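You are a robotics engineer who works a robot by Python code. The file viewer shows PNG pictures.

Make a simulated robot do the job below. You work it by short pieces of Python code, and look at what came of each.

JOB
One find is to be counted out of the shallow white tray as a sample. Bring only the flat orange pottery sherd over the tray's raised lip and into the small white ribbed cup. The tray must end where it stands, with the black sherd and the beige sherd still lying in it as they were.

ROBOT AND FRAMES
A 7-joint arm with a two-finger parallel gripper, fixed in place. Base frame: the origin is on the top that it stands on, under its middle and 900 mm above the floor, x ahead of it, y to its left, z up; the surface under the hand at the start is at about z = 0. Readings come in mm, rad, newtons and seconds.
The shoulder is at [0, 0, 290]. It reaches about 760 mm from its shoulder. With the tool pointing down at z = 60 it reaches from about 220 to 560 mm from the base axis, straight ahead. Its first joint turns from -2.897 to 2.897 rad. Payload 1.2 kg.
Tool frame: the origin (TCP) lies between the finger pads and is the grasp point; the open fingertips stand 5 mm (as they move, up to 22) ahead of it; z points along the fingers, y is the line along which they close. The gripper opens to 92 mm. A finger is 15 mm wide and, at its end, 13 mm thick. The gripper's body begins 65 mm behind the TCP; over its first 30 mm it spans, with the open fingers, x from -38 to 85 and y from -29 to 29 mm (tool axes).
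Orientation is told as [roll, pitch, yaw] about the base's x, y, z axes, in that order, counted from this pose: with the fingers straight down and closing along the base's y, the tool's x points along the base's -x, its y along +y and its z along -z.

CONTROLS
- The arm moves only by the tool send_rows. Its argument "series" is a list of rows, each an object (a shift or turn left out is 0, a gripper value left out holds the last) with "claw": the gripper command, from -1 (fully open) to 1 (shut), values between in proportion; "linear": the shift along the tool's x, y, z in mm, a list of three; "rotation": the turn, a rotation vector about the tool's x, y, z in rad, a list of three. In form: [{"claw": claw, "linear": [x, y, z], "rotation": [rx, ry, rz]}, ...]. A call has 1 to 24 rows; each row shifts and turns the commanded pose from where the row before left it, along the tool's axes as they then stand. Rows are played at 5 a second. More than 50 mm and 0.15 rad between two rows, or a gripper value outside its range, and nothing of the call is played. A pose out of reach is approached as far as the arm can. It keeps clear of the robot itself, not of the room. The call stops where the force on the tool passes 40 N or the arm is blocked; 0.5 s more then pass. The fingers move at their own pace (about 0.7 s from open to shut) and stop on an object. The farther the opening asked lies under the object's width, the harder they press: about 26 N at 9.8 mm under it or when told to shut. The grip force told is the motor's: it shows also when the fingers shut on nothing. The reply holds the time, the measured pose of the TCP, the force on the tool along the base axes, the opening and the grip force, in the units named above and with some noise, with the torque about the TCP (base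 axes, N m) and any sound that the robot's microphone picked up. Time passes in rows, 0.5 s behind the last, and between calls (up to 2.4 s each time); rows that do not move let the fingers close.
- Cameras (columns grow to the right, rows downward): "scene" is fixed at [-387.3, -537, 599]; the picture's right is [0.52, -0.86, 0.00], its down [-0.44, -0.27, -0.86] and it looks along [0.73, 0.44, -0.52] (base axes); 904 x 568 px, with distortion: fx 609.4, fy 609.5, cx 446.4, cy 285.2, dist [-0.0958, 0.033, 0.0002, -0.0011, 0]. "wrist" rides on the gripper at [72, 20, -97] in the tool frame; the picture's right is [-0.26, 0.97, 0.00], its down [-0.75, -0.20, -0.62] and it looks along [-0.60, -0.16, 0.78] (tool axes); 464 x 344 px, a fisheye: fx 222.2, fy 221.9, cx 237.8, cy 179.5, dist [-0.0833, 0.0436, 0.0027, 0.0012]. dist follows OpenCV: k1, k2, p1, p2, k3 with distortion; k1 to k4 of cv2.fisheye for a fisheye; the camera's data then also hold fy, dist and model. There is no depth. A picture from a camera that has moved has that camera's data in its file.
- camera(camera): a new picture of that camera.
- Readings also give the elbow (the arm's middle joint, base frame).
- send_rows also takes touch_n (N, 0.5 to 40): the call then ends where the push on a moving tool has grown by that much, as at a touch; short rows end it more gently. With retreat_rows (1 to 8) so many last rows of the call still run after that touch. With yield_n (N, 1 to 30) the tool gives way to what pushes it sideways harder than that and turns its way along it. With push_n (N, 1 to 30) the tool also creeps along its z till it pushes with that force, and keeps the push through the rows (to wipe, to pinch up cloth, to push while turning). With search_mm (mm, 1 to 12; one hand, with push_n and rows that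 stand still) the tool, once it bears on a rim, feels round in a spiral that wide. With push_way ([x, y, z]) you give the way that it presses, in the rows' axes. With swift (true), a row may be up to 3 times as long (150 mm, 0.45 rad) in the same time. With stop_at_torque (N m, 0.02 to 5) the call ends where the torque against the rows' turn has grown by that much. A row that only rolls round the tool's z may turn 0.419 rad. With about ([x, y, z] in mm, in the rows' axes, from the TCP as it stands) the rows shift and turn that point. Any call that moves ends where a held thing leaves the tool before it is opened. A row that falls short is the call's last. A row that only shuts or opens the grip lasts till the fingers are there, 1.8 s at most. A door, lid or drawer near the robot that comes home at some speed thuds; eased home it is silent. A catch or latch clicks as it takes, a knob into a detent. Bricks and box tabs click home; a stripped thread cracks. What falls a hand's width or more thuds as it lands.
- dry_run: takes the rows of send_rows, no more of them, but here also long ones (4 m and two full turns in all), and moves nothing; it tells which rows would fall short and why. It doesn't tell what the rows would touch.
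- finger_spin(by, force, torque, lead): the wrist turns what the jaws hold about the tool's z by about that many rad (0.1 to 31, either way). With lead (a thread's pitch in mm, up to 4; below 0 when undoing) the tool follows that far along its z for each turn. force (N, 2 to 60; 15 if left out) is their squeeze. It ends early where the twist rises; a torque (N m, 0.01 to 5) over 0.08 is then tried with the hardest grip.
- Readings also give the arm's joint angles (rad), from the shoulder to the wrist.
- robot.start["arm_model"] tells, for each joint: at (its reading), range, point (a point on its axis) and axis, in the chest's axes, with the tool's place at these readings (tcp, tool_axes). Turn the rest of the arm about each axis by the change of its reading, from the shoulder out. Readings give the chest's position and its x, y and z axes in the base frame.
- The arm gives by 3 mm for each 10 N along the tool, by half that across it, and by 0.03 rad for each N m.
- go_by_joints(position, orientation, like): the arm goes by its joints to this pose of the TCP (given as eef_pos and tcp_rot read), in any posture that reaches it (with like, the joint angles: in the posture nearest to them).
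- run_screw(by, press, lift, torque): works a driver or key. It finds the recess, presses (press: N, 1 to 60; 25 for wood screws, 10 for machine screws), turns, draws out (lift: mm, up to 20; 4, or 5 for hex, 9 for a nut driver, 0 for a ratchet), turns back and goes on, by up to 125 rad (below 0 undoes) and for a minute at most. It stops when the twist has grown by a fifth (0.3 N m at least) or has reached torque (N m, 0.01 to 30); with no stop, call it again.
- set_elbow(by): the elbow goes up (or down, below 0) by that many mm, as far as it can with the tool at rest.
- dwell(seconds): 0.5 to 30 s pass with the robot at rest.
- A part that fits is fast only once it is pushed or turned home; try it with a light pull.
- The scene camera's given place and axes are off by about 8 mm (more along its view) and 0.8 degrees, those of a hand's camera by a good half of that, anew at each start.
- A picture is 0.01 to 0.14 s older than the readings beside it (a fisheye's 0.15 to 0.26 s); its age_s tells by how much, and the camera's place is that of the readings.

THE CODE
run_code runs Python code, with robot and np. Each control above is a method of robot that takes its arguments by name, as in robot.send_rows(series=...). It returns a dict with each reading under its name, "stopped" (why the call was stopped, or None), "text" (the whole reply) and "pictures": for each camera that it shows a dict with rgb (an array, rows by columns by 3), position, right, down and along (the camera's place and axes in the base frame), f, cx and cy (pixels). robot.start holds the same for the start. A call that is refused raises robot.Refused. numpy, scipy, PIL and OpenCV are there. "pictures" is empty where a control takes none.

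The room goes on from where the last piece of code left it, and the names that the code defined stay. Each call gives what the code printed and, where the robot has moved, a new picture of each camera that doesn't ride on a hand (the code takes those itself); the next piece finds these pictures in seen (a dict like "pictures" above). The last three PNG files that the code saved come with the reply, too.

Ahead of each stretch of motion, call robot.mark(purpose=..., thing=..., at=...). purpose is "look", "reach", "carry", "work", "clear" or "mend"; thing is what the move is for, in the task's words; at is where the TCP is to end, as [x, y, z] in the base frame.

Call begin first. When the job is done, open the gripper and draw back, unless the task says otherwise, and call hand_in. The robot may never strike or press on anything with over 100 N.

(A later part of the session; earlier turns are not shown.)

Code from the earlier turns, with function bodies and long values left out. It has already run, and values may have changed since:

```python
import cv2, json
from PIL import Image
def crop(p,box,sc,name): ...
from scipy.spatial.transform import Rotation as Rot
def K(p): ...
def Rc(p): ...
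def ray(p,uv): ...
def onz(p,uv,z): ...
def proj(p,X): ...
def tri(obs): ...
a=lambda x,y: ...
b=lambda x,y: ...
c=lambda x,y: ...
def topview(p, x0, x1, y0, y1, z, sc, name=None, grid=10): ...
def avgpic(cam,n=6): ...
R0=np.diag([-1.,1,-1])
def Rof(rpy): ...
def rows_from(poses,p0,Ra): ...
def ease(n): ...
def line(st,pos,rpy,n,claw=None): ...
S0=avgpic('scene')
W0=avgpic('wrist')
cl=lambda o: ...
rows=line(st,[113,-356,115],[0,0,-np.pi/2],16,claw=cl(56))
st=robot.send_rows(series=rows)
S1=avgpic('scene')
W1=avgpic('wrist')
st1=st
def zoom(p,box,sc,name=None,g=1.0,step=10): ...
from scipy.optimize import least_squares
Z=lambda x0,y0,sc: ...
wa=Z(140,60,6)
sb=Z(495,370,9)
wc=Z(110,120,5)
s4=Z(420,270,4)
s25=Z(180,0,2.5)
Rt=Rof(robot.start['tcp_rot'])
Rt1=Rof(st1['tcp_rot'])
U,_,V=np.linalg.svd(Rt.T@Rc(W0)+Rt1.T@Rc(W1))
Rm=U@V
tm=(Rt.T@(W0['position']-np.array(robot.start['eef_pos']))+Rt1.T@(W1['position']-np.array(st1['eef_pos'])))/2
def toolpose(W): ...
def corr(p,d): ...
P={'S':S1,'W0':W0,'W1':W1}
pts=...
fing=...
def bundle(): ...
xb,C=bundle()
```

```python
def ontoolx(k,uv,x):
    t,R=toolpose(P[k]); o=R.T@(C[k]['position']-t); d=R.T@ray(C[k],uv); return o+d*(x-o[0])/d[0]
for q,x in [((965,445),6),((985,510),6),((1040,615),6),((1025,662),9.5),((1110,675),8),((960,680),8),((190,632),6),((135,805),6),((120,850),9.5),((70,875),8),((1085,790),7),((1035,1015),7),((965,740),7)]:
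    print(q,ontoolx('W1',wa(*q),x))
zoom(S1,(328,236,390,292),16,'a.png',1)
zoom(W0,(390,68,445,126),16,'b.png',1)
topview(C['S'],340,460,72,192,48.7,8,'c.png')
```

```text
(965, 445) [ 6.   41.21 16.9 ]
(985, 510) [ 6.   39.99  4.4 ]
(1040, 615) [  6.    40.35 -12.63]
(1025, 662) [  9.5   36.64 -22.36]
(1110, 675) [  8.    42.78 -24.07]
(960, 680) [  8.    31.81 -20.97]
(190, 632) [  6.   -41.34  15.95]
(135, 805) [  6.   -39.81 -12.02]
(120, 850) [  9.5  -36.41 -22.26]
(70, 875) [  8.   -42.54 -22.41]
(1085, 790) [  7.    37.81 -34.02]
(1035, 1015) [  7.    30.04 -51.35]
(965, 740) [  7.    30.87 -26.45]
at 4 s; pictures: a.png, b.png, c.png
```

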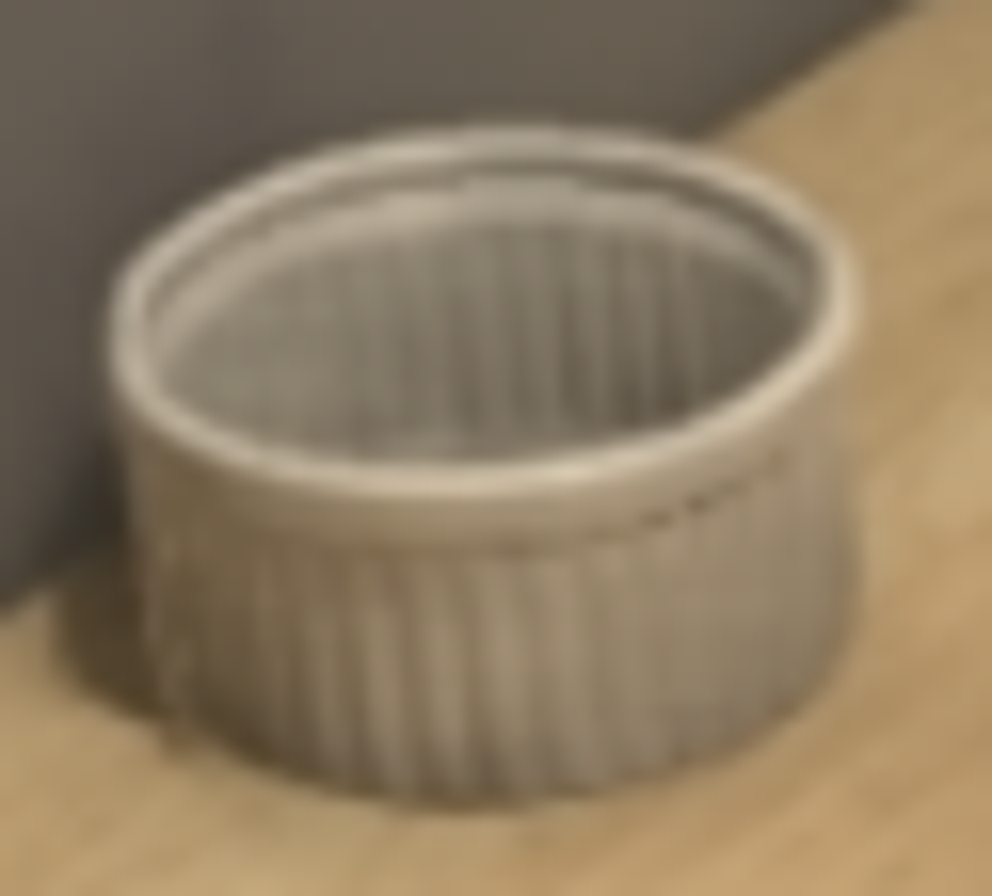

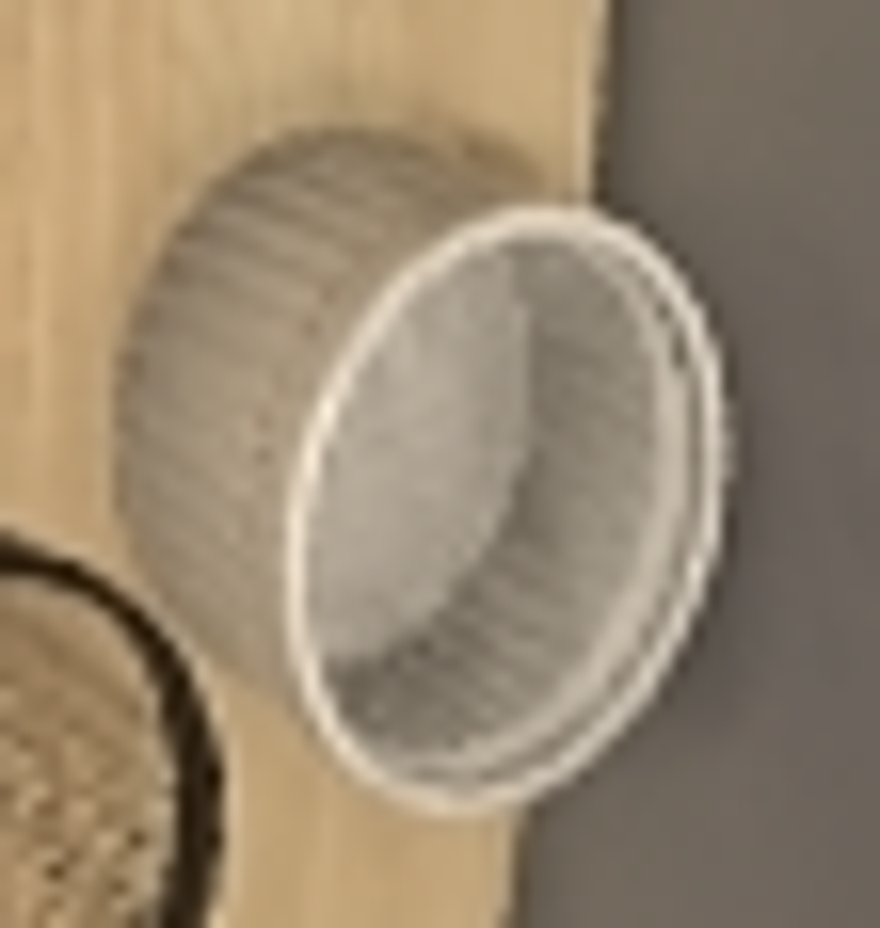

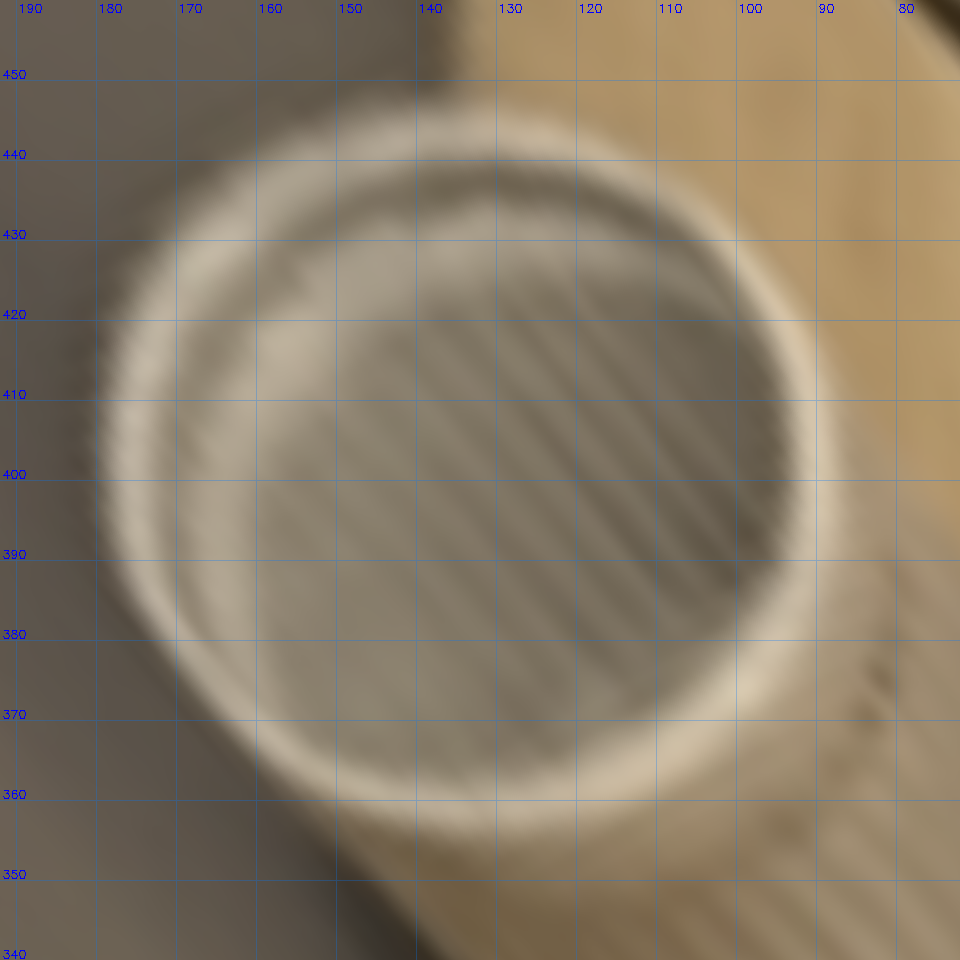

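```python
print('pegboard corner',tri([(C['S'],s25(693,183)),(C['W0'],c(1067,741))]))
for yw in (250,300,350,400):
    d=ray(C['S'],(207,92));o=C['S']['position'];X=o+d*(yw-o[1])/d[1]
    print(yw,X,onz(C['S'],(255,98),X[2]),onz(C['S'],(461,36),X[2]))
yaw=-np.pi/2+np.radians(4)
rows=line(st,[112.6,-356,48],[0,0,yaw],6,claw=cl(56))
st=robot.send_rows(series=rows); print(st['text'])
S2=avgpic('scene'); W2=avgpic('wrist'); st2=st
zoom(W2,(140,60,340,230),6,'a.png',.7)
zoom(S2,(485,400,590,530),9,'b.png',.7)
topview(corr(W2,xb[6:12]),50,170,-420,-300,10,8,'c.png')
```

```text
pegboard corner (array([814.72, 144.91, 310.65]), [6.1, 6.1])
250 [224.43 250.   382.24] [228.52 150.9  382.24] [837.01 152.72 382.24]
300 [263.27 300.   368.74] [267.61 194.6  368.74] [914.79 196.54 368.74]
350 [302.11 350.   355.23] [306.71 238.3  355.23] [992.58 240.35 355.23]
400 [340.95 400.   341.73] [345.81 282.   341.73] [1070.36  284.17  341.73]
t: 5.5
eef_pos: [111.6, -356.9, 48.2]
tcp_rot: [0.006, -0.002, -1.509]
contact_force: [0.3, 0.2, -0.7]
torque: [0.0, 0.01, -0.01]
opening: 56.0
grip_force: 0.1
joint angles: [1.131, 0.799, -0.199, 1.895, -0.162, 0.45, 0.307]
elbow: [92.6, -210.3, 470.2]
joints allow a turn about the tool's z of: [2.967, -3.491]
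chest position: [-0.6, -0.3, 289.8]
chest axes: [[1.0, 0.0, 0.0], [0.0, 1.0, 0.0], [0.0, 0.0, 1.0]]
at 6 s; pictures: scene, a.png, b.png, c.png
```

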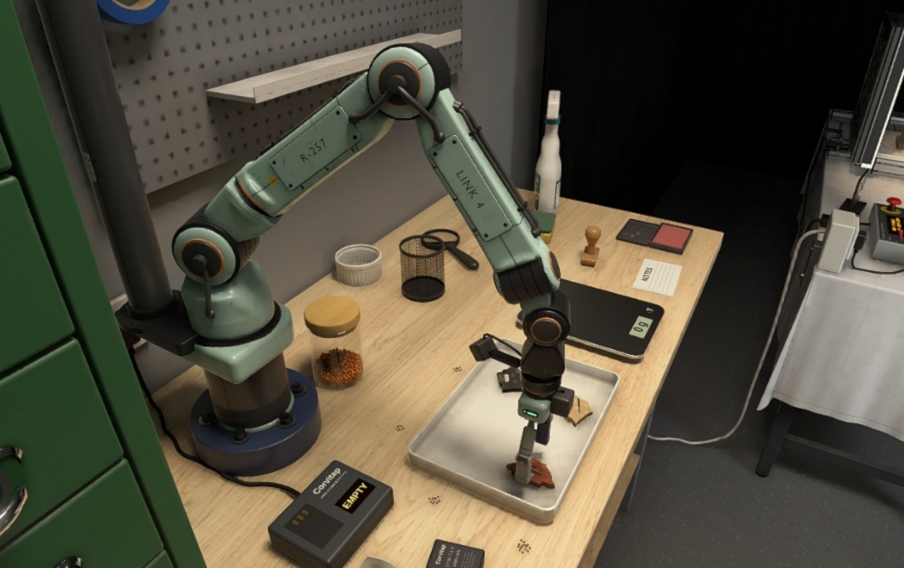

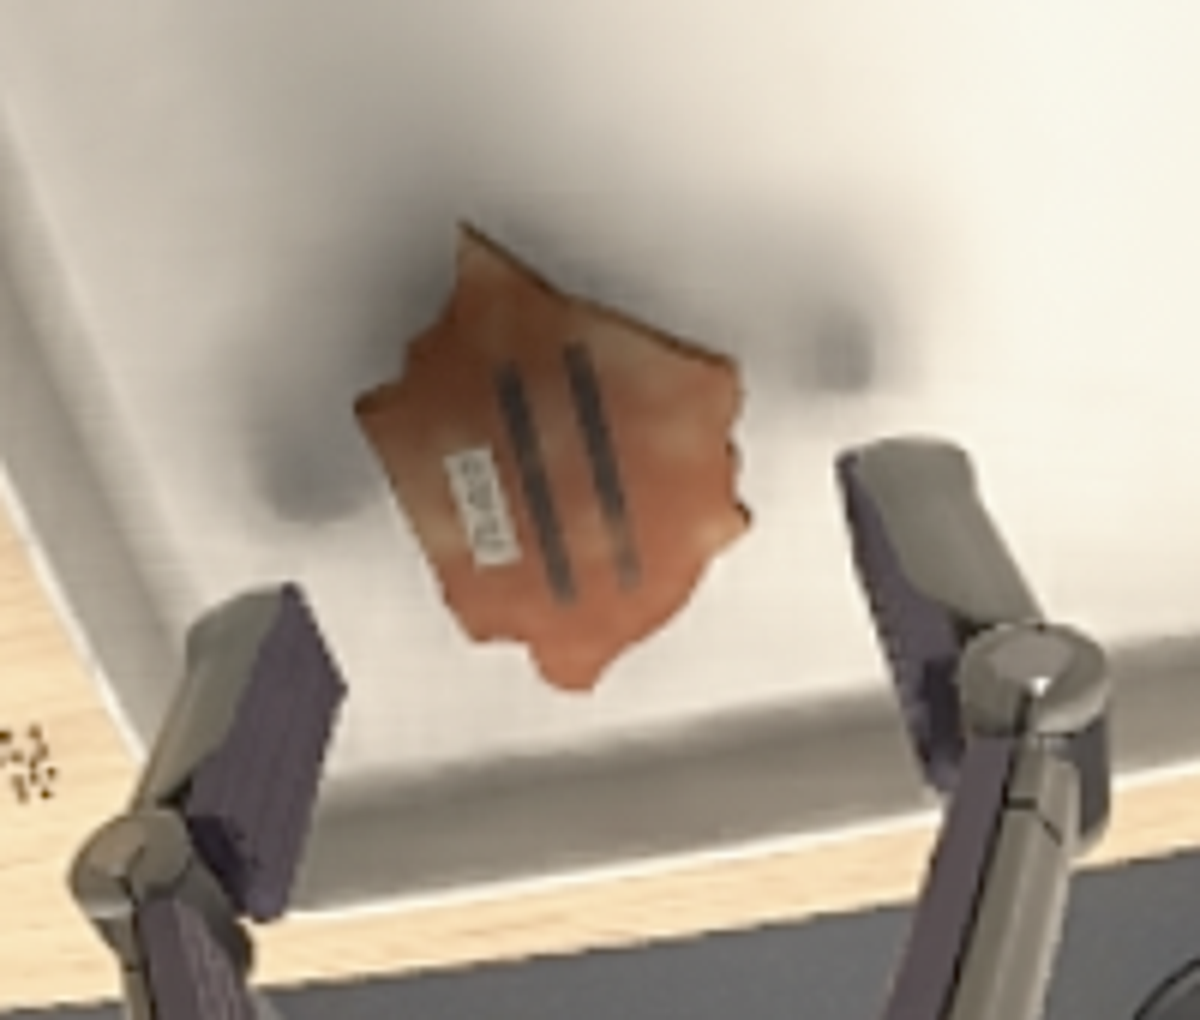

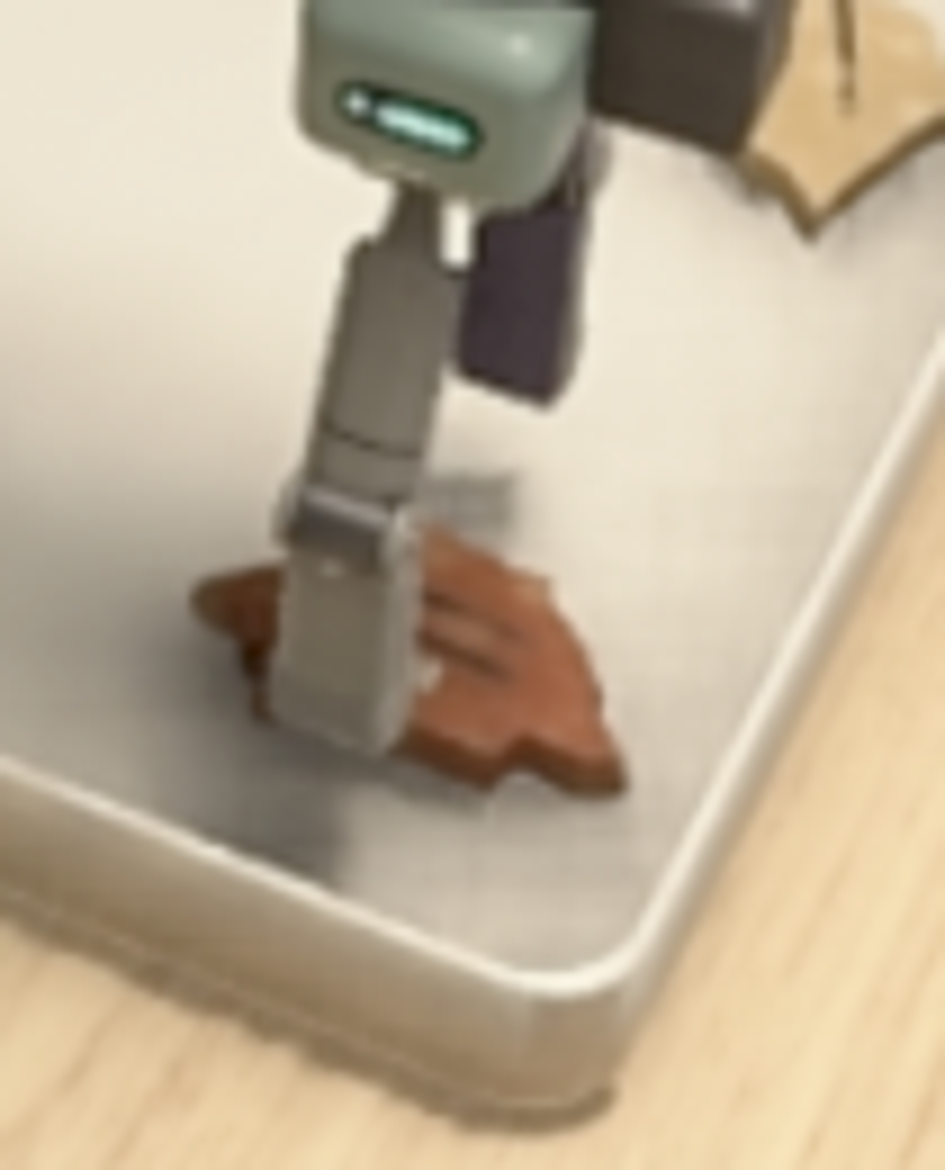

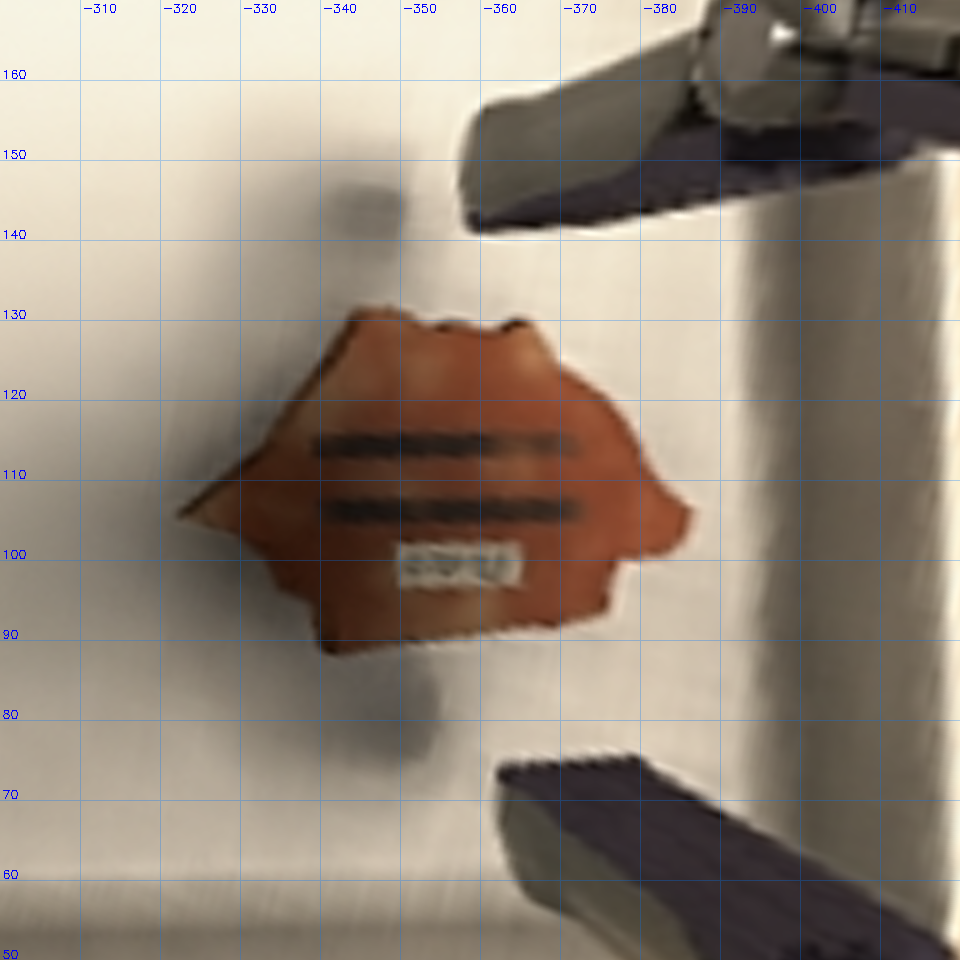

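```python
print(toolpose(W2)[0],Rot.from_matrix(toolpose(W2)[1]@R0).as_euler('xyz')*1000)
print(toolpose(W1)[0],Rot.from_matrix(toolpose(W1)[1]@R0).as_euler('xyz')*1000)
for i in range(3):
    r=robot.camera(camera='wrist'); print(r['pictures']['wrist']['position'],[k for k in r])
P['W2']=W2; s2=Z(485,400,9)
for n,u in {'olabel':(483,508),'otip':(463,230),'oc1':(358,413),'oc2':(750,522),'oc3':(738,368),'oc4':(474,642),'otip2':(590,690),'T_specks3':(18,764)}.items(): pts[n]['W2']=wa(*u)
fing+=[('S','W2',1,1,28,s2(456,375)),('S','W2',-1,1,28,s2(547,406))]
xb,C=bundle()
```

```text
[ 110.87 -355.8    48.85] [    6.34    -2.78 -1507.3 ]
[ 112.4  -355.18  114.78] [   -0.54     2.78 -1569.73]
[ 126.  -281.7  145.9] ['stopped', 'text', 'taken', 'pictures']
[ 126.  -281.7  145.9] ['stopped', 'text', 'taken', 'pictures']
[ 126.  -281.7  145.9] ['stopped', 'text', 'taken', 'pictures']
rms 0.624505893725549 max 2.8894352949106406 [-8.08  0.46  3.03] [-0.13  0.73  1.  ] [2.56 1.82 1.96] [ 0.   -0.71  0.14] 7.11082388864027 {28: np.float64(17.352948390534998), 46: np.float64(4.42518149814455)}
blacklabel [ 253.45 -253.49   13.88]
beigelabel [ 246.18 -353.19   14.66]
T_specks1 [ 249.8  -171.77    0.34]
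T_knot [ 353.19 -185.12   -0.3 ]
T_specks2 [  20.88 -269.04   -0.14]
T_specks3 [  14.   -388.91   -0.05]
olabel [ 100.88 -354.38   15.55]
otip [ 105.87 -324.08    8.03]
oc1 [  89.96 -340.56   13.19]
oc2 [ 130.22 -366.41    8.83]
oc3 [ 131.82 -346.55    8.5 ]
oc4 [  94.31 -373.73   12.38]
otip2 [ 105.86 -387.37    8.41]
beigetip [ 216.33 -374.29    8.89]
d1 [ 446.97 -406.99   15.8 ]
d2 [ 449.81 -382.51   13.08]
d3 [ 507.85 -382.4    17.35]
d4 [ 504.56 -406.66   20.07]
T_n1 [ 627.21 -415.95    0.16]
T_n2 [ 621.69 -342.14   -0.27]
T_n3 [ 745.17 -334.52    0.  ]
T_n4 [ 752.68 -409.35   -0.27]
cuprim [402.98 128.65  46.9 ]
penrim [416.17  -7.65  95.3 ]
at 6 s; pictures: none, as the robot has not moved
```

```python
robot.mark(purpose='reach',thing='orange pottery sherd',at=[111.5,-356,24])
cur={'eef_pos':[111.3,-356.4,48.4],'tcp_rot':[0.004,-0.002,-1.508]}
st=robot.send_rows(series=line(cur,[111.5,-356.2,24.0],[0,0,yaw],5,claw=cl(56)),touch_n=4); print(st['text'])
if not st['stopped']:
    st=robot.send_rows(series=[{'claw':cl(33)},{},{}]); print(st['text'])
S3=avgpic('scene'); W3=avgpic('wrist'); st3=st
zoom(W3,(140,60,340,230),6,'a.png',.7)
zoom(S3,(485,400,590,530),9,'b.png',.7)
```

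```text
t: 7.1
eef_pos: [112.4, -355.3, 24.1]
tcp_rot: [-0.004, -0.004, -1.5]
contact_force: [0.3, -0.3, -0.7]
torque: [-0.01, 0.0, -0.03]
opening: 56.0
grip_force: 0.1
joint angles: [1.127, 0.873, -0.195, 1.878, -0.157, 0.393, 0.305]
elbow: [98.2, -218.1, 457.0]
joints allow a turn about the tool's z of: [2.967, -3.491]
chest position: [-0.6, -0.3, 289.8]
chest axes: [[1.0, 0.0, 0.0], [0.0, 1.0, 0.0], [0.0, 0.0, 1.0]]
t: 8.2
eef_pos: [113.7, -355.4, 23.6]
tcp_rot: [0.0, -0.005, -1.5]
contact_force: [0.3, 1.0, 2.8]
mean force: [0.6, 0.44, 2.12]
torque: [0.06, -0.07, 0.0]
opening: 42.4
grip_force: 21.7
joint angles: [1.129, 0.869, -0.194, 1.88, -0.159, 0.394, 0.304]
elbow: [94.0, -218.9, 453.2]
joints allow a turn about the tool's z of: [2.967, -3.491]
chest position: [-0.6, -0.3, 289.8]
chest axes: [[1.0, 0.0, 0.0], [0.0, 1.0, 0.0], [0.0, 0.0, 1.0]]
at 8 s; pictures: scene, a.png, b.png
```

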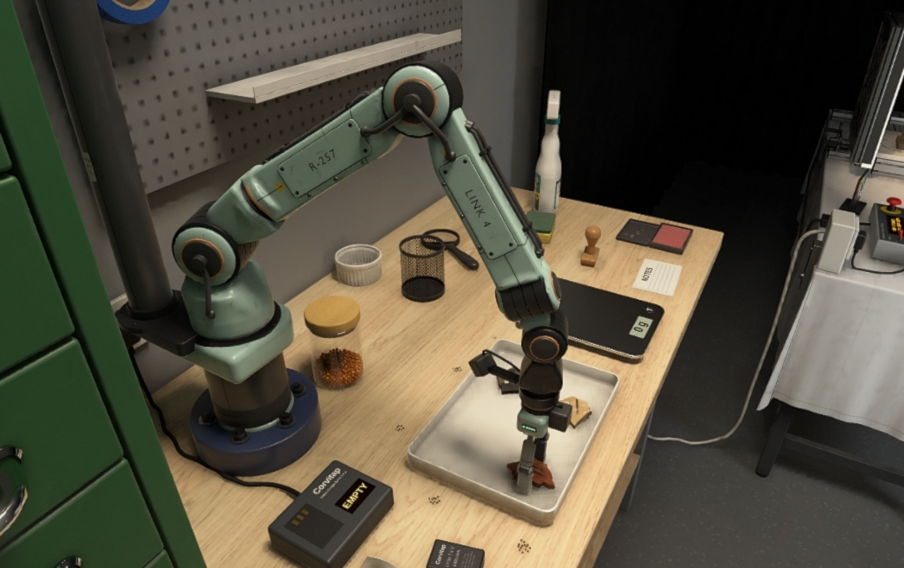

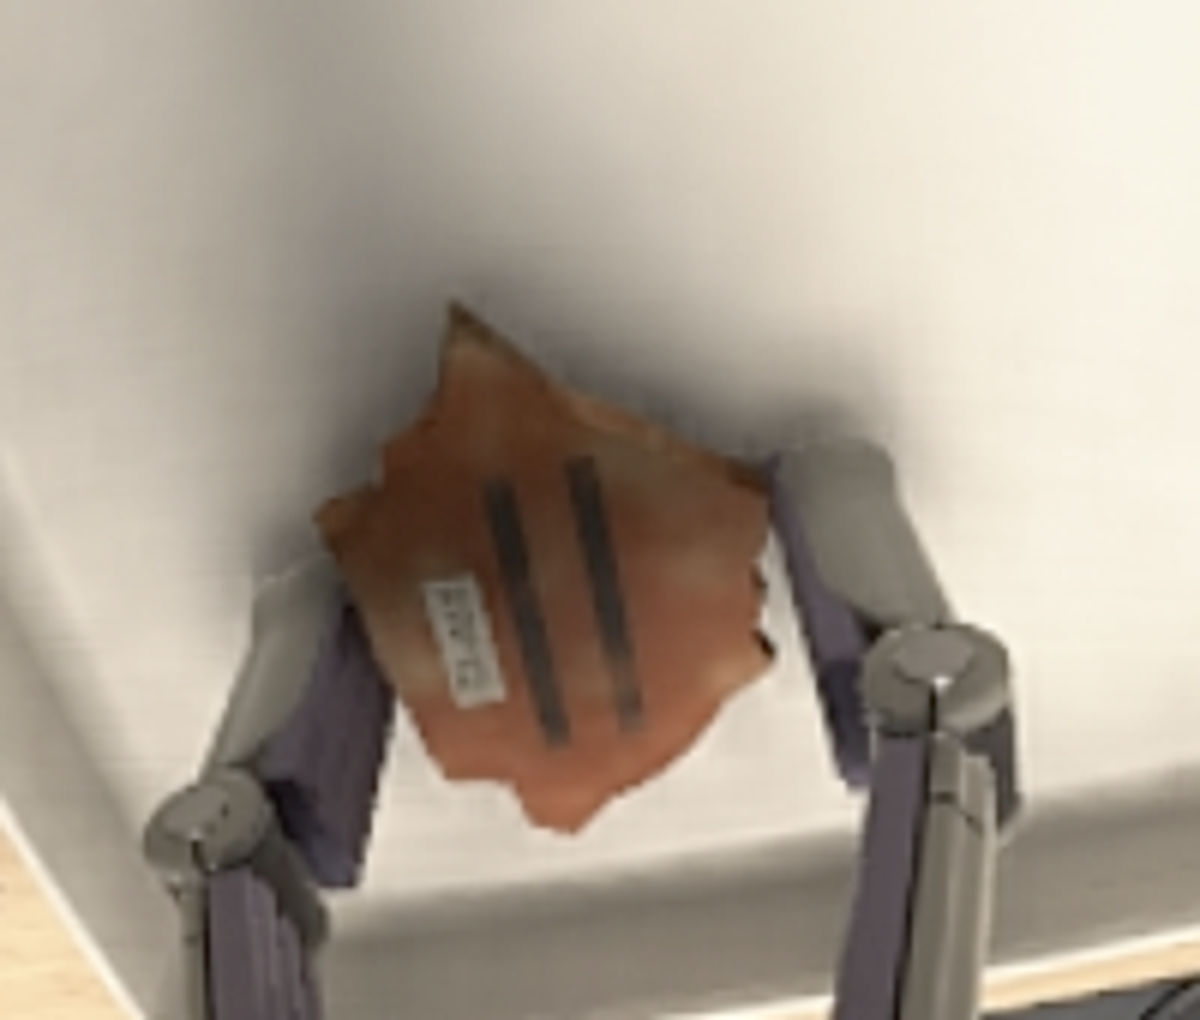

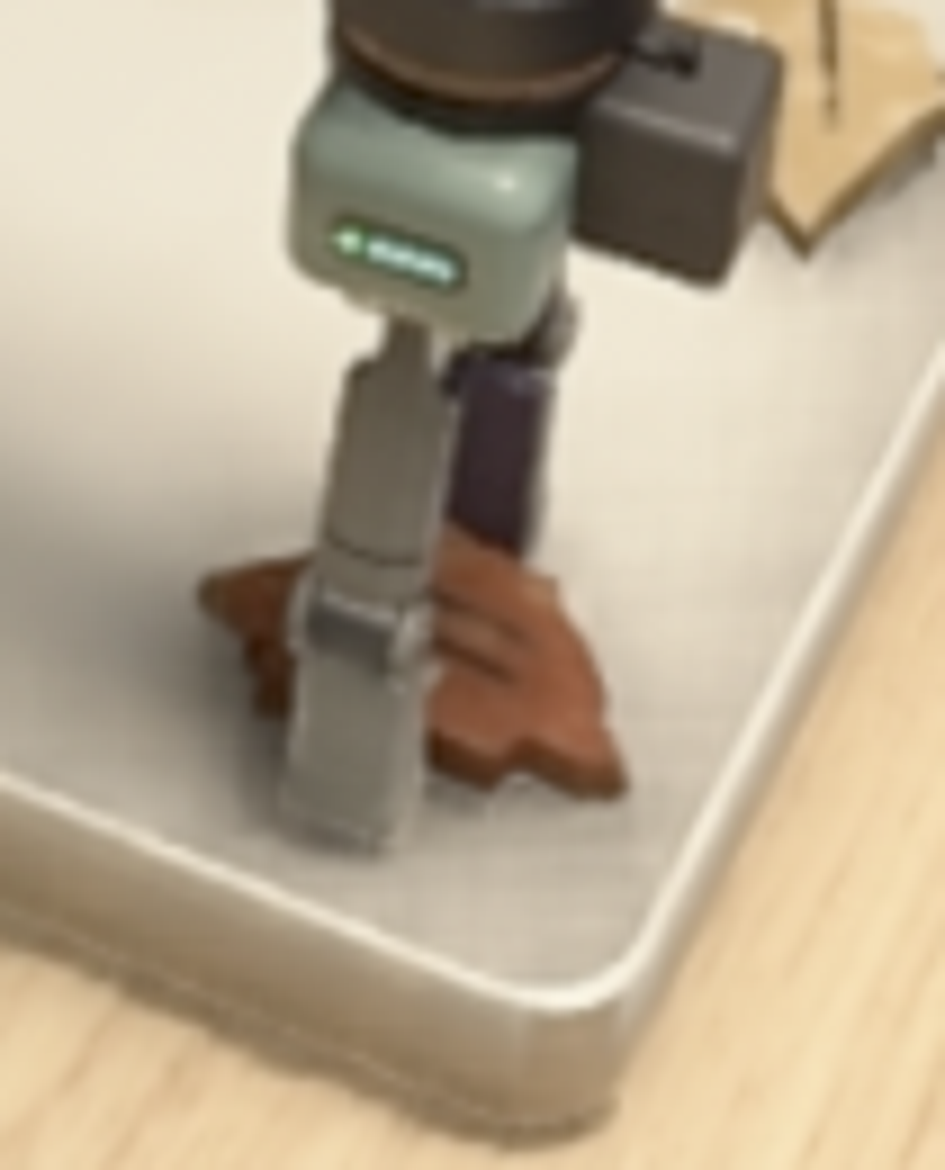

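```python
def SC(p): return corr(p,xb[:6])
def shift(pa,pb,box,z):
    A=cv2.cvtColor(topview(SC(pa),*box,z,3,grid=0),cv2.COLOR_RGB2GRAY).astype(np.float32)
    B=cv2.cvtColor(topview(SC(pb),box[0]-12,box[1]+12,box[2]-12,box[3]+12,z,3,grid=0),cv2.COLOR_RGB2GRAY).astype(np.float32)
    m=cv2.matchTemplate(B,A,cv2.TM_CCOEFF_NORMED);_,v,_,l=cv2.minMaxLoc(m)
    return round((36-l[1])/3,1),round((36-l[0])/3,1),round(v,2)
boxes={'c1':((45,85,-235,-195),24),'c2':((45,85,-415,-380),24),'c3':((305,340,-410,-375),24)}
for n,(bx,z) in boxes.items(): print(n,shift(S0,S2,bx,z),shift(S0,S3,bx,z))
A=zoom(S0,(395,325,635,535),4);B=zoom(S3,(395,325,635,535),4)
Image.fromarray(np.dstack([A[...,1],B[...,1],B[...,1]])).save('a.png')
```

```text
c1 (0.0, 0.0, 0.94) (-2.7, -0.7, 0.96)
c2 (-0.3, 0.0, 0.96) (-2.7, -0.7, 0.94)
c3 (0.0, 0.0, 1.0) (-2.3, -0.7, 0.99)
at 8 s; pictures: a.png
```

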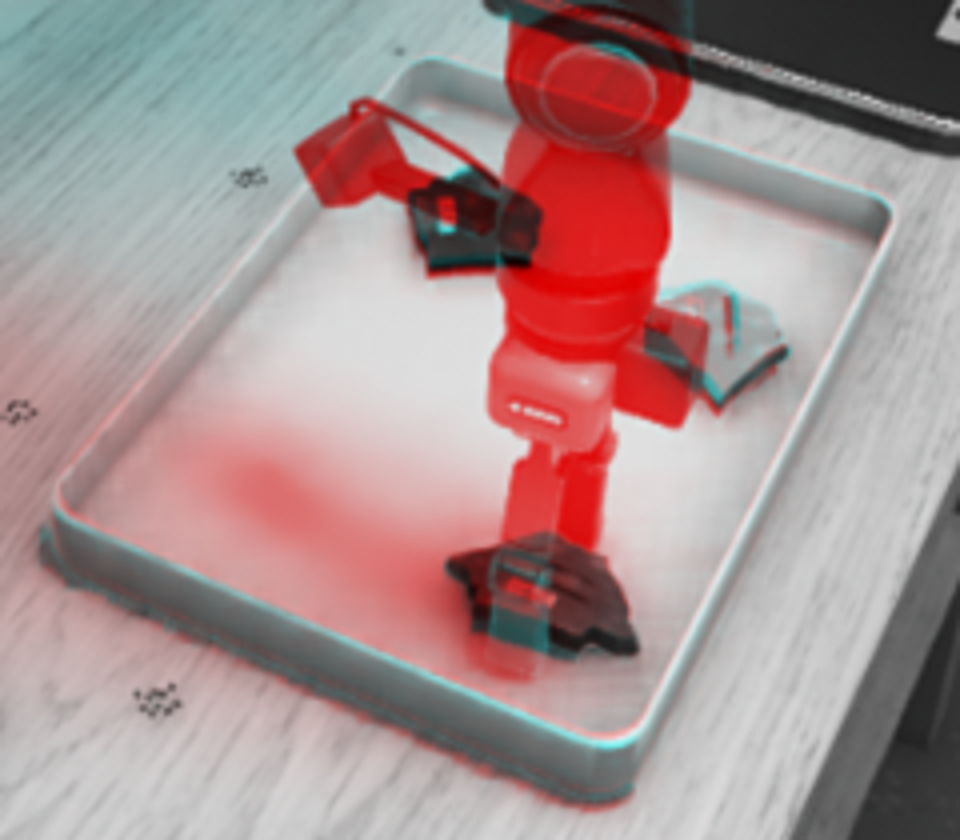

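```python
for q in [b(10,445),b(200,318),b(430,160),b(670,3),(472,179),(200,365),(160,387)]: print('edge S',onz(C['S'],q,0))
for q in [c(1072,100),c(1069,190),c(1052,320),c(1020,470),c(977,585)]: print('edge W',onz(C['W0'],q,0))
zoom(W0,(340,220,464,344),8,'a.png',.6)
zoom(S3,(400,0,560,200),6,'b.png',.6)
zoom(S3,(90,0,470,260),3.4,'c.png',.7)
```

```text
edge S [276.91 190.62   0.  ]
edge S [383.93 188.74   0.  ]
edge S [537.94 188.77   0.  ]
edge S [725.66 184.47   0.  ]
edge S [957.25 177.48   0.  ]
edge S [ 56.77 184.21   0.  ]
edge S [-11.28 195.75   0.  ]
edge W [282.86 189.81   0.  ]
edge W [367.   189.61   0.  ]
edge W [504.79 185.1    0.  ]
edge W [714.44 188.62   0.  ]
edge W [956.47 184.59   0.  ]
at 8 s; pictures: a.png, b.png, c.png
```

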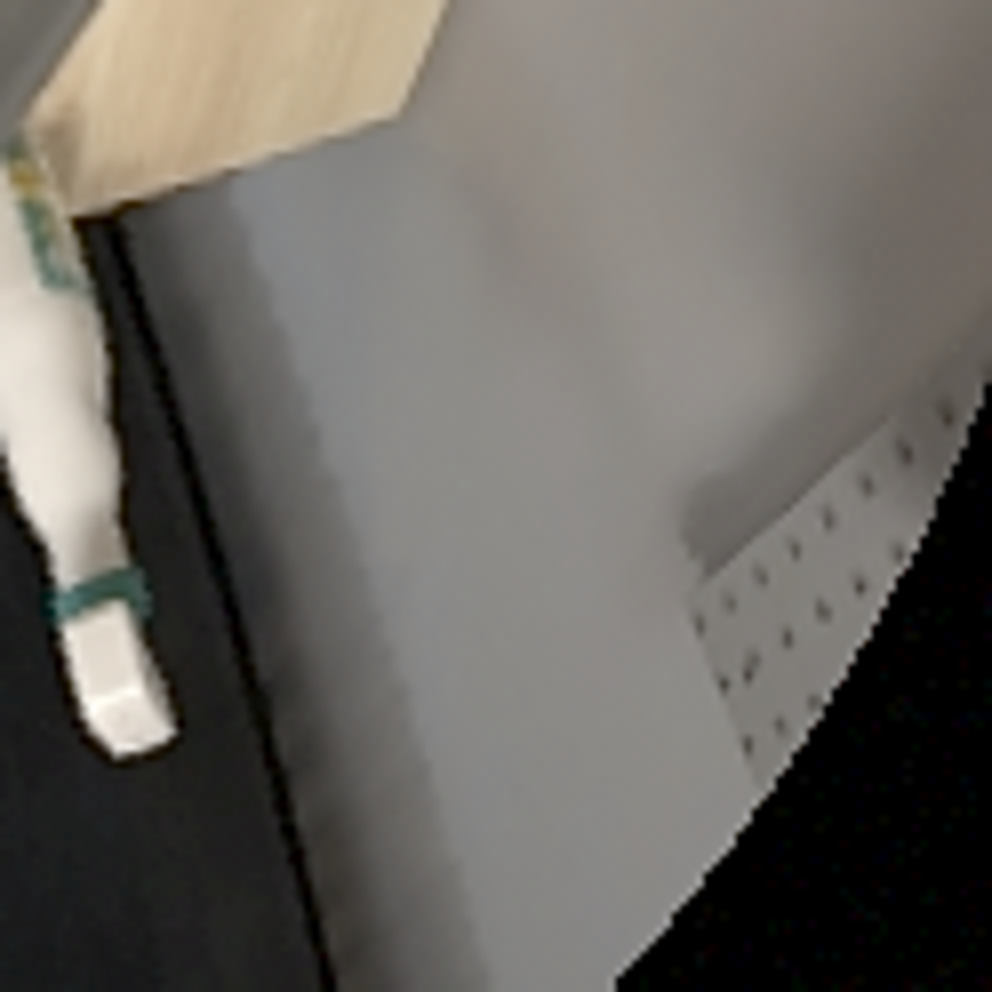

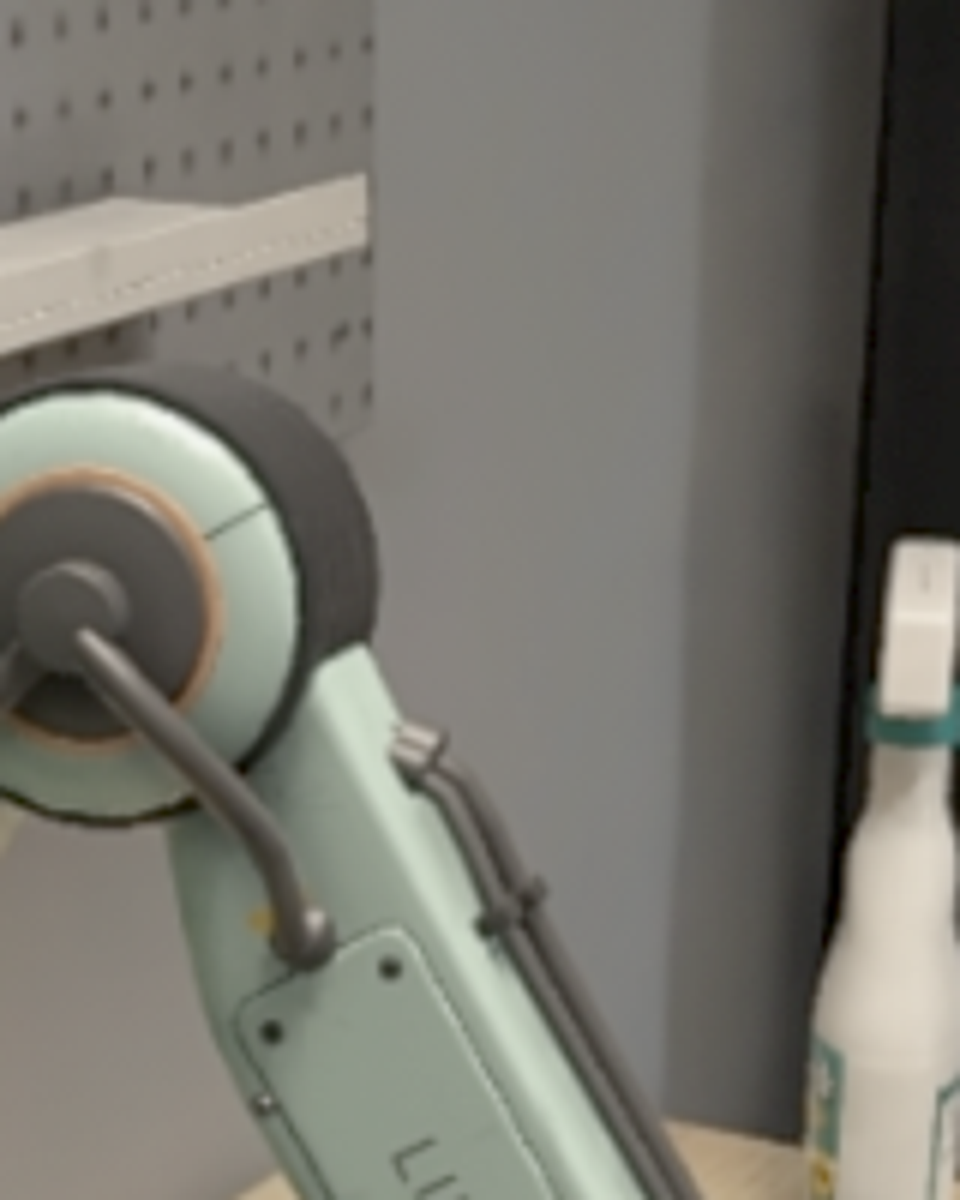

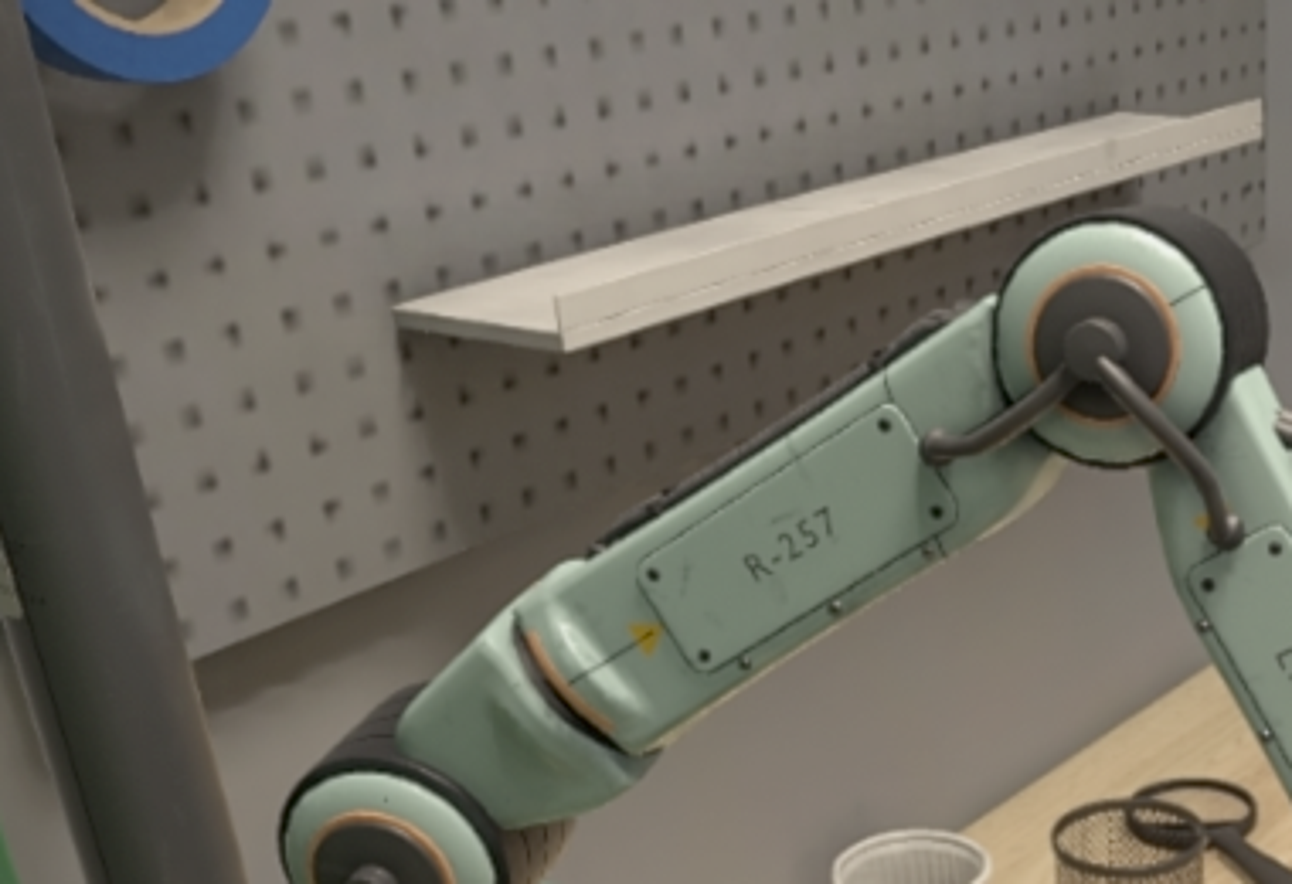

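```python
w8=Z(340,220,8); s6=Z(400,0,6); s34=Z(90,0,3.4)
pts['T_corner']={'S':s25(729,446),'W0':w8(398,118)}
pts['spray']={'S':s6(920,622),'W0':w8(112,692)}
pts['h1']={'S':s6(366,394),'W0':w8(699,622)}
pts['h2']={'S':s6(366,325),'W0':w8(723,684)}
pts['h3']={'S':s6(366,256),'W0':w8(748,746)}
pts['h4']={'S':s6(339,334),'W0':w8(751,668)}
pts['h5']={'S':s6(301,343),'W0':w8(787,638)}
pts['h6']={'S':s6(266,353),'W0':w8(822,610)}
xb,C=bundle()
def ony(p,uv,y):
    d=ray(p,uv);o=p['position'];return o+d*(y-o[1])/d[1]
for yw in (190,220,250,280,310):
    A=[ony(C['S'],pts[h]['S'],yw) for h in ('h1','h3','h2','h6')];B=[ony(C['W0'],pts[h]['W0'],yw) for h in ('h1','h3','h2','h6')]
    X=ony(C['S'],s34(396,324),yw)
    print(yw,(A[1]-A[0])/2,(B[1]-B[0])/2,(A[2]-A[3])/3,(B[2]-B[3])/3,'W7',(B[0]-ony(C['W0'],w8(947,413),yw))/7,'shelf',X,onz(C['S'],s34(566,352),X[2]),onz(C['S'],s6(366,245),X[2]))
```

```text
rms 0.590330404574357 max 3.0172452319256613 [-8.3  -1.28  2.7 ] [-0.25  0.71  0.88] [2.35 2.   1.74] [ 0.   -0.63  0.17] 7.124020213110191 {28: np.float64(17.01346065768826), 46: np.float64(4.172450013331842)}
blacklabel [ 253.56 -253.25   13.65]
beigelabel [ 246.35 -353.13   14.85]
T_specks1 [ 249.75 -171.49    0.18]
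T_knot [ 353.24 -184.75   -0.43]
T_specks2 [  20.82 -269.12   -0.18]
T_specks3 [  14.07 -389.03    0.07]
olabel [ 100.9  -354.43   15.78]
otip [ 105.85 -324.13    8.18]
oc1 [  89.97 -340.62   13.38]
oc2 [ 130.25 -366.46    9.07]
oc3 [ 131.82 -346.6     8.72]
oc4 [  94.33 -373.78   12.64]
otip2 [ 105.91 -387.43    8.67]
beigetip [ 216.47 -374.25    9.09]
d1 [ 447.16 -406.65   15.96]
d2 [ 450.01 -382.17   13.17]
d3 [ 508.01 -382.     17.45]
d4 [ 504.71 -406.26   20.25]
T_n1 [ 627.48 -415.45    0.17]
T_n2 [ 621.87 -341.62   -0.27]
T_n3 [ 745.2  -333.89   -0.  ]
T_n4 [ 752.9  -408.7    -0.26]
cuprim [404.2  131.06  44.78]
penrim [417.5   -5.81  93.57]
T_corner [959.91 182.46  -0.03]
spray [856.44 -67.98 254.75]
h1 [883.36 174.24 305.76]
h2 [880.95 172.77 332.28]
h3 [877.58 170.96 358.36]
h4 [851.04 167.79 334.26]
h5 [838.23 177.48 331.9 ]
h6 [816.2  180.1  331.45]
190 [-0.17  0.   26.3 ] [ 0.13  0.   27.26] [25.79  0.   -0.76] [26.97  0.    0.22] W7 [26.84  0.   -0.3 ] shelf [176.67 190.   393.05] [174.93  90.21 393.05] [712.82  80.27 393.05]
220 [-0.17  0.   27.4 ] [ 0.14  0.   29.26] [26.87  0.   -0.79] [28.94  0.    0.23] W7 [28.81  0.   -0.32] shelf [200.29 220.   384.47] [198.49 116.04 384.47] [758.84 105.68 384.47]
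250 [-0.18  0.   28.5 ] [ 0.15  0.   31.25] [27.95  0.   -0.82] [30.92  0.    0.25] W7 [30.77  0.   -0.34] shelf [223.92 250.   375.88] [222.04 141.87 375.88] [804.86 131.1  375.88]
280 [-0.19  0.   29.59] [ 0.16  0.   33.25] [29.03  0.   -0.86] [32.89  0.    0.27] W7 [32.74  0.   -0.36] shelf [247.54 280.   367.29] [245.59 167.7  367.29] [850.87 156.52 367.29]
310 [-0.19  0.   30.69] [ 0.17  0.   35.25] [30.1   0.   -0.89] [34.87  0.    0.28] W7 [34.7   0.   -0.38] shelf [271.17 310.   358.7 ] [269.15 193.54 358.7 ] [896.89 181.94 358.7 ]
at 8 s; pictures: none, as the robot has not moved
```

```python
am=robot.start['arm_model']; CH=np.array([0,0,290.])
def fk(q):
    R=np.eye(3);t=np.zeros(3);ps=[];ax=[]
    for i in range(7):
        p=R@np.array(am['point'][i])+t;a_=R@np.array(am['axis'][i]);a_/=np.linalg.norm(a_)
        ps.append(p+CH);ax.append(a_)
        D=Rot.from_rotvec(a_*(q[i]-am['at'][i])).as_matrix();R=D@R;t=D@(t-p)+p
    return R@np.array(am['tcp'])+t+CH,R@np.array(am['tool_axes']).T,np.array(ps),np.array(ax)
for s_ in (st1,st3):
    p,R,ps,ax=fk(s_['joint angles']);print(p,s_['eef_pos'],ps[3],s_['elbow'])
def swivel(ps):
    u=ps[5]-ps[1];u/=np.linalg.norm(u);up=np.array([0,0,1.])-u*u[2];up/=np.linalg.norm(up);rt=np.cross(u,up);e=ps[3]-ps[1]
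    return np.arctan2(e@rt,e@up)
rng=np.array(am['range'])
def ik(p,R,sw,q0):
    def f(q):
        P_,R_,ps,_=fk(q);return np.r_[P_-p,300*Rot.from_matrix(R.T@R_).as_rotvec(),100*(swivel(ps)-sw)]
    o=least_squares(f,np.clip(q0,rng[:,0]+1e-3,rng[:,1]-1e-3),bounds=(rng[:,0],rng[:,1]));return o.x,np.abs(o.fun).max()
def spheres(q):
    p,R,ps,ax=fk(q);S=[]
    def seg(a_,b_,r,n,tag):
        for s in np.linspace(0,1,n): S.append((a_+(b_-a_)*s,r,tag))
    seg(ps[1],ps[3],48,10,'upper');seg(ps[3]-ax[3]*25,ps[3]+ax[3]*25,48,3,'elbow');seg(ps[3],ps[4],45,12,'fore');seg(ps[4],ps[5],36,4,'w5');seg(ps[5]-ax[5]*18,ps[5]+ax[5]*18,29,3,'w6')
    seg(ps[5],p-R[:,2]*110,30,5,'w7');seg(p+R@[0,-20,-82],p+R@[0,20,-82],24,3,'body');seg(p+R@[-28,0,-95],p+R@[-28,0,-95],22,1,'box');seg(p+R@[30,8,-115],p+R@[80,22,-107],26,3,'cam')
    return S
def dbox(c_,lo,hi): return np.linalg.norm(np.maximum(0,np.maximum(np.array(lo)-c_,c_-np.array(hi))))
def dcyl(c_,xy,r,h): return np.hypot(max(0,np.hypot(*(c_[:2]-xy))-r),max(0,c_[2]-h))
print('jar',onz(C['S'],b(247,805),0),onz(C['S'],b(212,507),125))
OB={'shelf':lambda c_:dbox(c_,(150,58,395),(720,190,422)),'peg':lambda c_:dbox(c_,(0,163,285),(900,200,900)),'wall':lambda c_:186-c_[1],'pen':lambda c_:dcyl(c_,np.array([417,-6]),41,97),'jar':lambda c_:dcyl(c_,np.array([160,-15]),43,130)}
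def clear(q):
    S=spheres(q);o={}
    for n,f in OB.items():
        d,t=min((f(c_)-r,t) for c_,r,t in S);o[n]=(round(d),t)
    p=fk(q)[0];o['sherd-pen']=round(np.hypot(max(0,np.hypot(p[0]-417,p[1]+6)-41-36),max(0,p[2]-26-97)))
    return o
def Rt_(yaw,tilt): return Rof([0,0,np.radians(yaw)])@Rot.from_rotvec([0,-np.radians(tilt),0]).as_matrix()
print(Rt_(60,6)[:,2])
for sw in (0,45,60,75):
  for z in (80,26):
    q,e=ik(np.array([403,131,z]),Rt_(50,5),np.radians(sw),[0,.9,-.8,1.6,.8,.8,0]);print(sw,z,q,round(e,2),fk(q)[2][3],clear(q))
```

```text
[ 112.72 -354.77  114.49] [112.1, -355.8, 115.2] [  77.29 -175.41  509.78] [76.7, -175.2, 512.2]
[ 113.78 -355.26   24.01] [113.7, -355.4, 23.6] [  97.61 -219.92  454.79] [94.0, -218.9, 453.2]
jar [155.93 -16.15   0.  ] [140.26 -32.23 125.  ]
[ 0.05  0.09 -0.99]
0 80 [-0.29  0.78 -0.01  1.73 -0.07  0.56 -0.55] 0.0 [215.87  64.9  475.03] {'shelf': (-45, 'fore'), 'peg': (1, 'w6'), 'wall': (18, 'box'), 'pen': (77, 'body'), 'jar': (131, 'cam'), 'sherd-pen': 61}
0 26 [-0.29  0.92 -0.01  1.7  -0.07  0.44 -0.56] 0.0 [239.02  71.86 440.85] {'shelf': (-46, 'upper'), 'peg': (13, 'fore'), 'wall': (18, 'box'), 'pen': (54, 'body'), 'jar': (123, 'cam'), 'sherd-pen': 61}
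45 80 [ 0.3   1.11  1.11  1.66  0.99  0.38 -1.05] 0.0 [261.87 -52.4  407.16] {'shelf': (-8, 'fore'), 'peg': (0, 'w6'), 'wall': (18, 'box'), 'pen': (77, 'body'), 'jar': (131, 'cam'), 'sherd-pen': 61}
45 26 [ 0.26  1.22  1.02  1.64  0.92  0.27 -1.05] 0.0 [274.99 -47.64 374.61] {'shelf': (29, 'fore'), 'peg': (3, 'fore'), 'wall': (18, 'box'), 'pen': (54, 'body'), 'jar': (123, 'cam'), 'sherd-pen': 61}
60 80 [ 0.35  1.29  1.36  1.62  1.26  0.24 -1.16] 0.0 [272.95 -69.8  365.32] {'shelf': (10, 'fore'), 'peg': (0, 'fore'), 'wall': (18, 'box'), 'pen': (77, 'body'), 'jar': (131, 'cam'), 'sherd-pen': 61}
60 26 [ 0.34  1.39  1.27  1.6   1.18  0.14 -1.17] 0.0 [280.47 -67.27 333.12] {'shelf': (52, 'fore'), 'peg': (3, 'fore'), 'wall': (18, 'box'), 'pen': (54, 'body'), 'jar': (123, 'cam'), 'sherd-pen': 61}
75 80 [ 0.37  1.44  1.56  1.58  1.47  0.1  -1.22] 3.45 [278.86 -76.67 327.52] {'shelf': (22, 'fore'), 'peg': (2, 'w6'), 'wall': (19, 'box'), 'pen': (76, 'body'), 'jar': (126, 'upper'), 'sherd-pen': 61}
75 26 [ 0.36  1.56  1.5   1.55  1.42 -0.02 -1.25] 0.0 [281.87 -74.84 289.8 ] {'shelf': (70, 'fore'), 'peg': (5, 'fore'), 'wall': (18, 'box'), 'pen': (54, 'body'), 'jar': (112, 'upper'), 'sherd-pen': 61}
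at 8 s; pictures: none, as the robot has not moved
```

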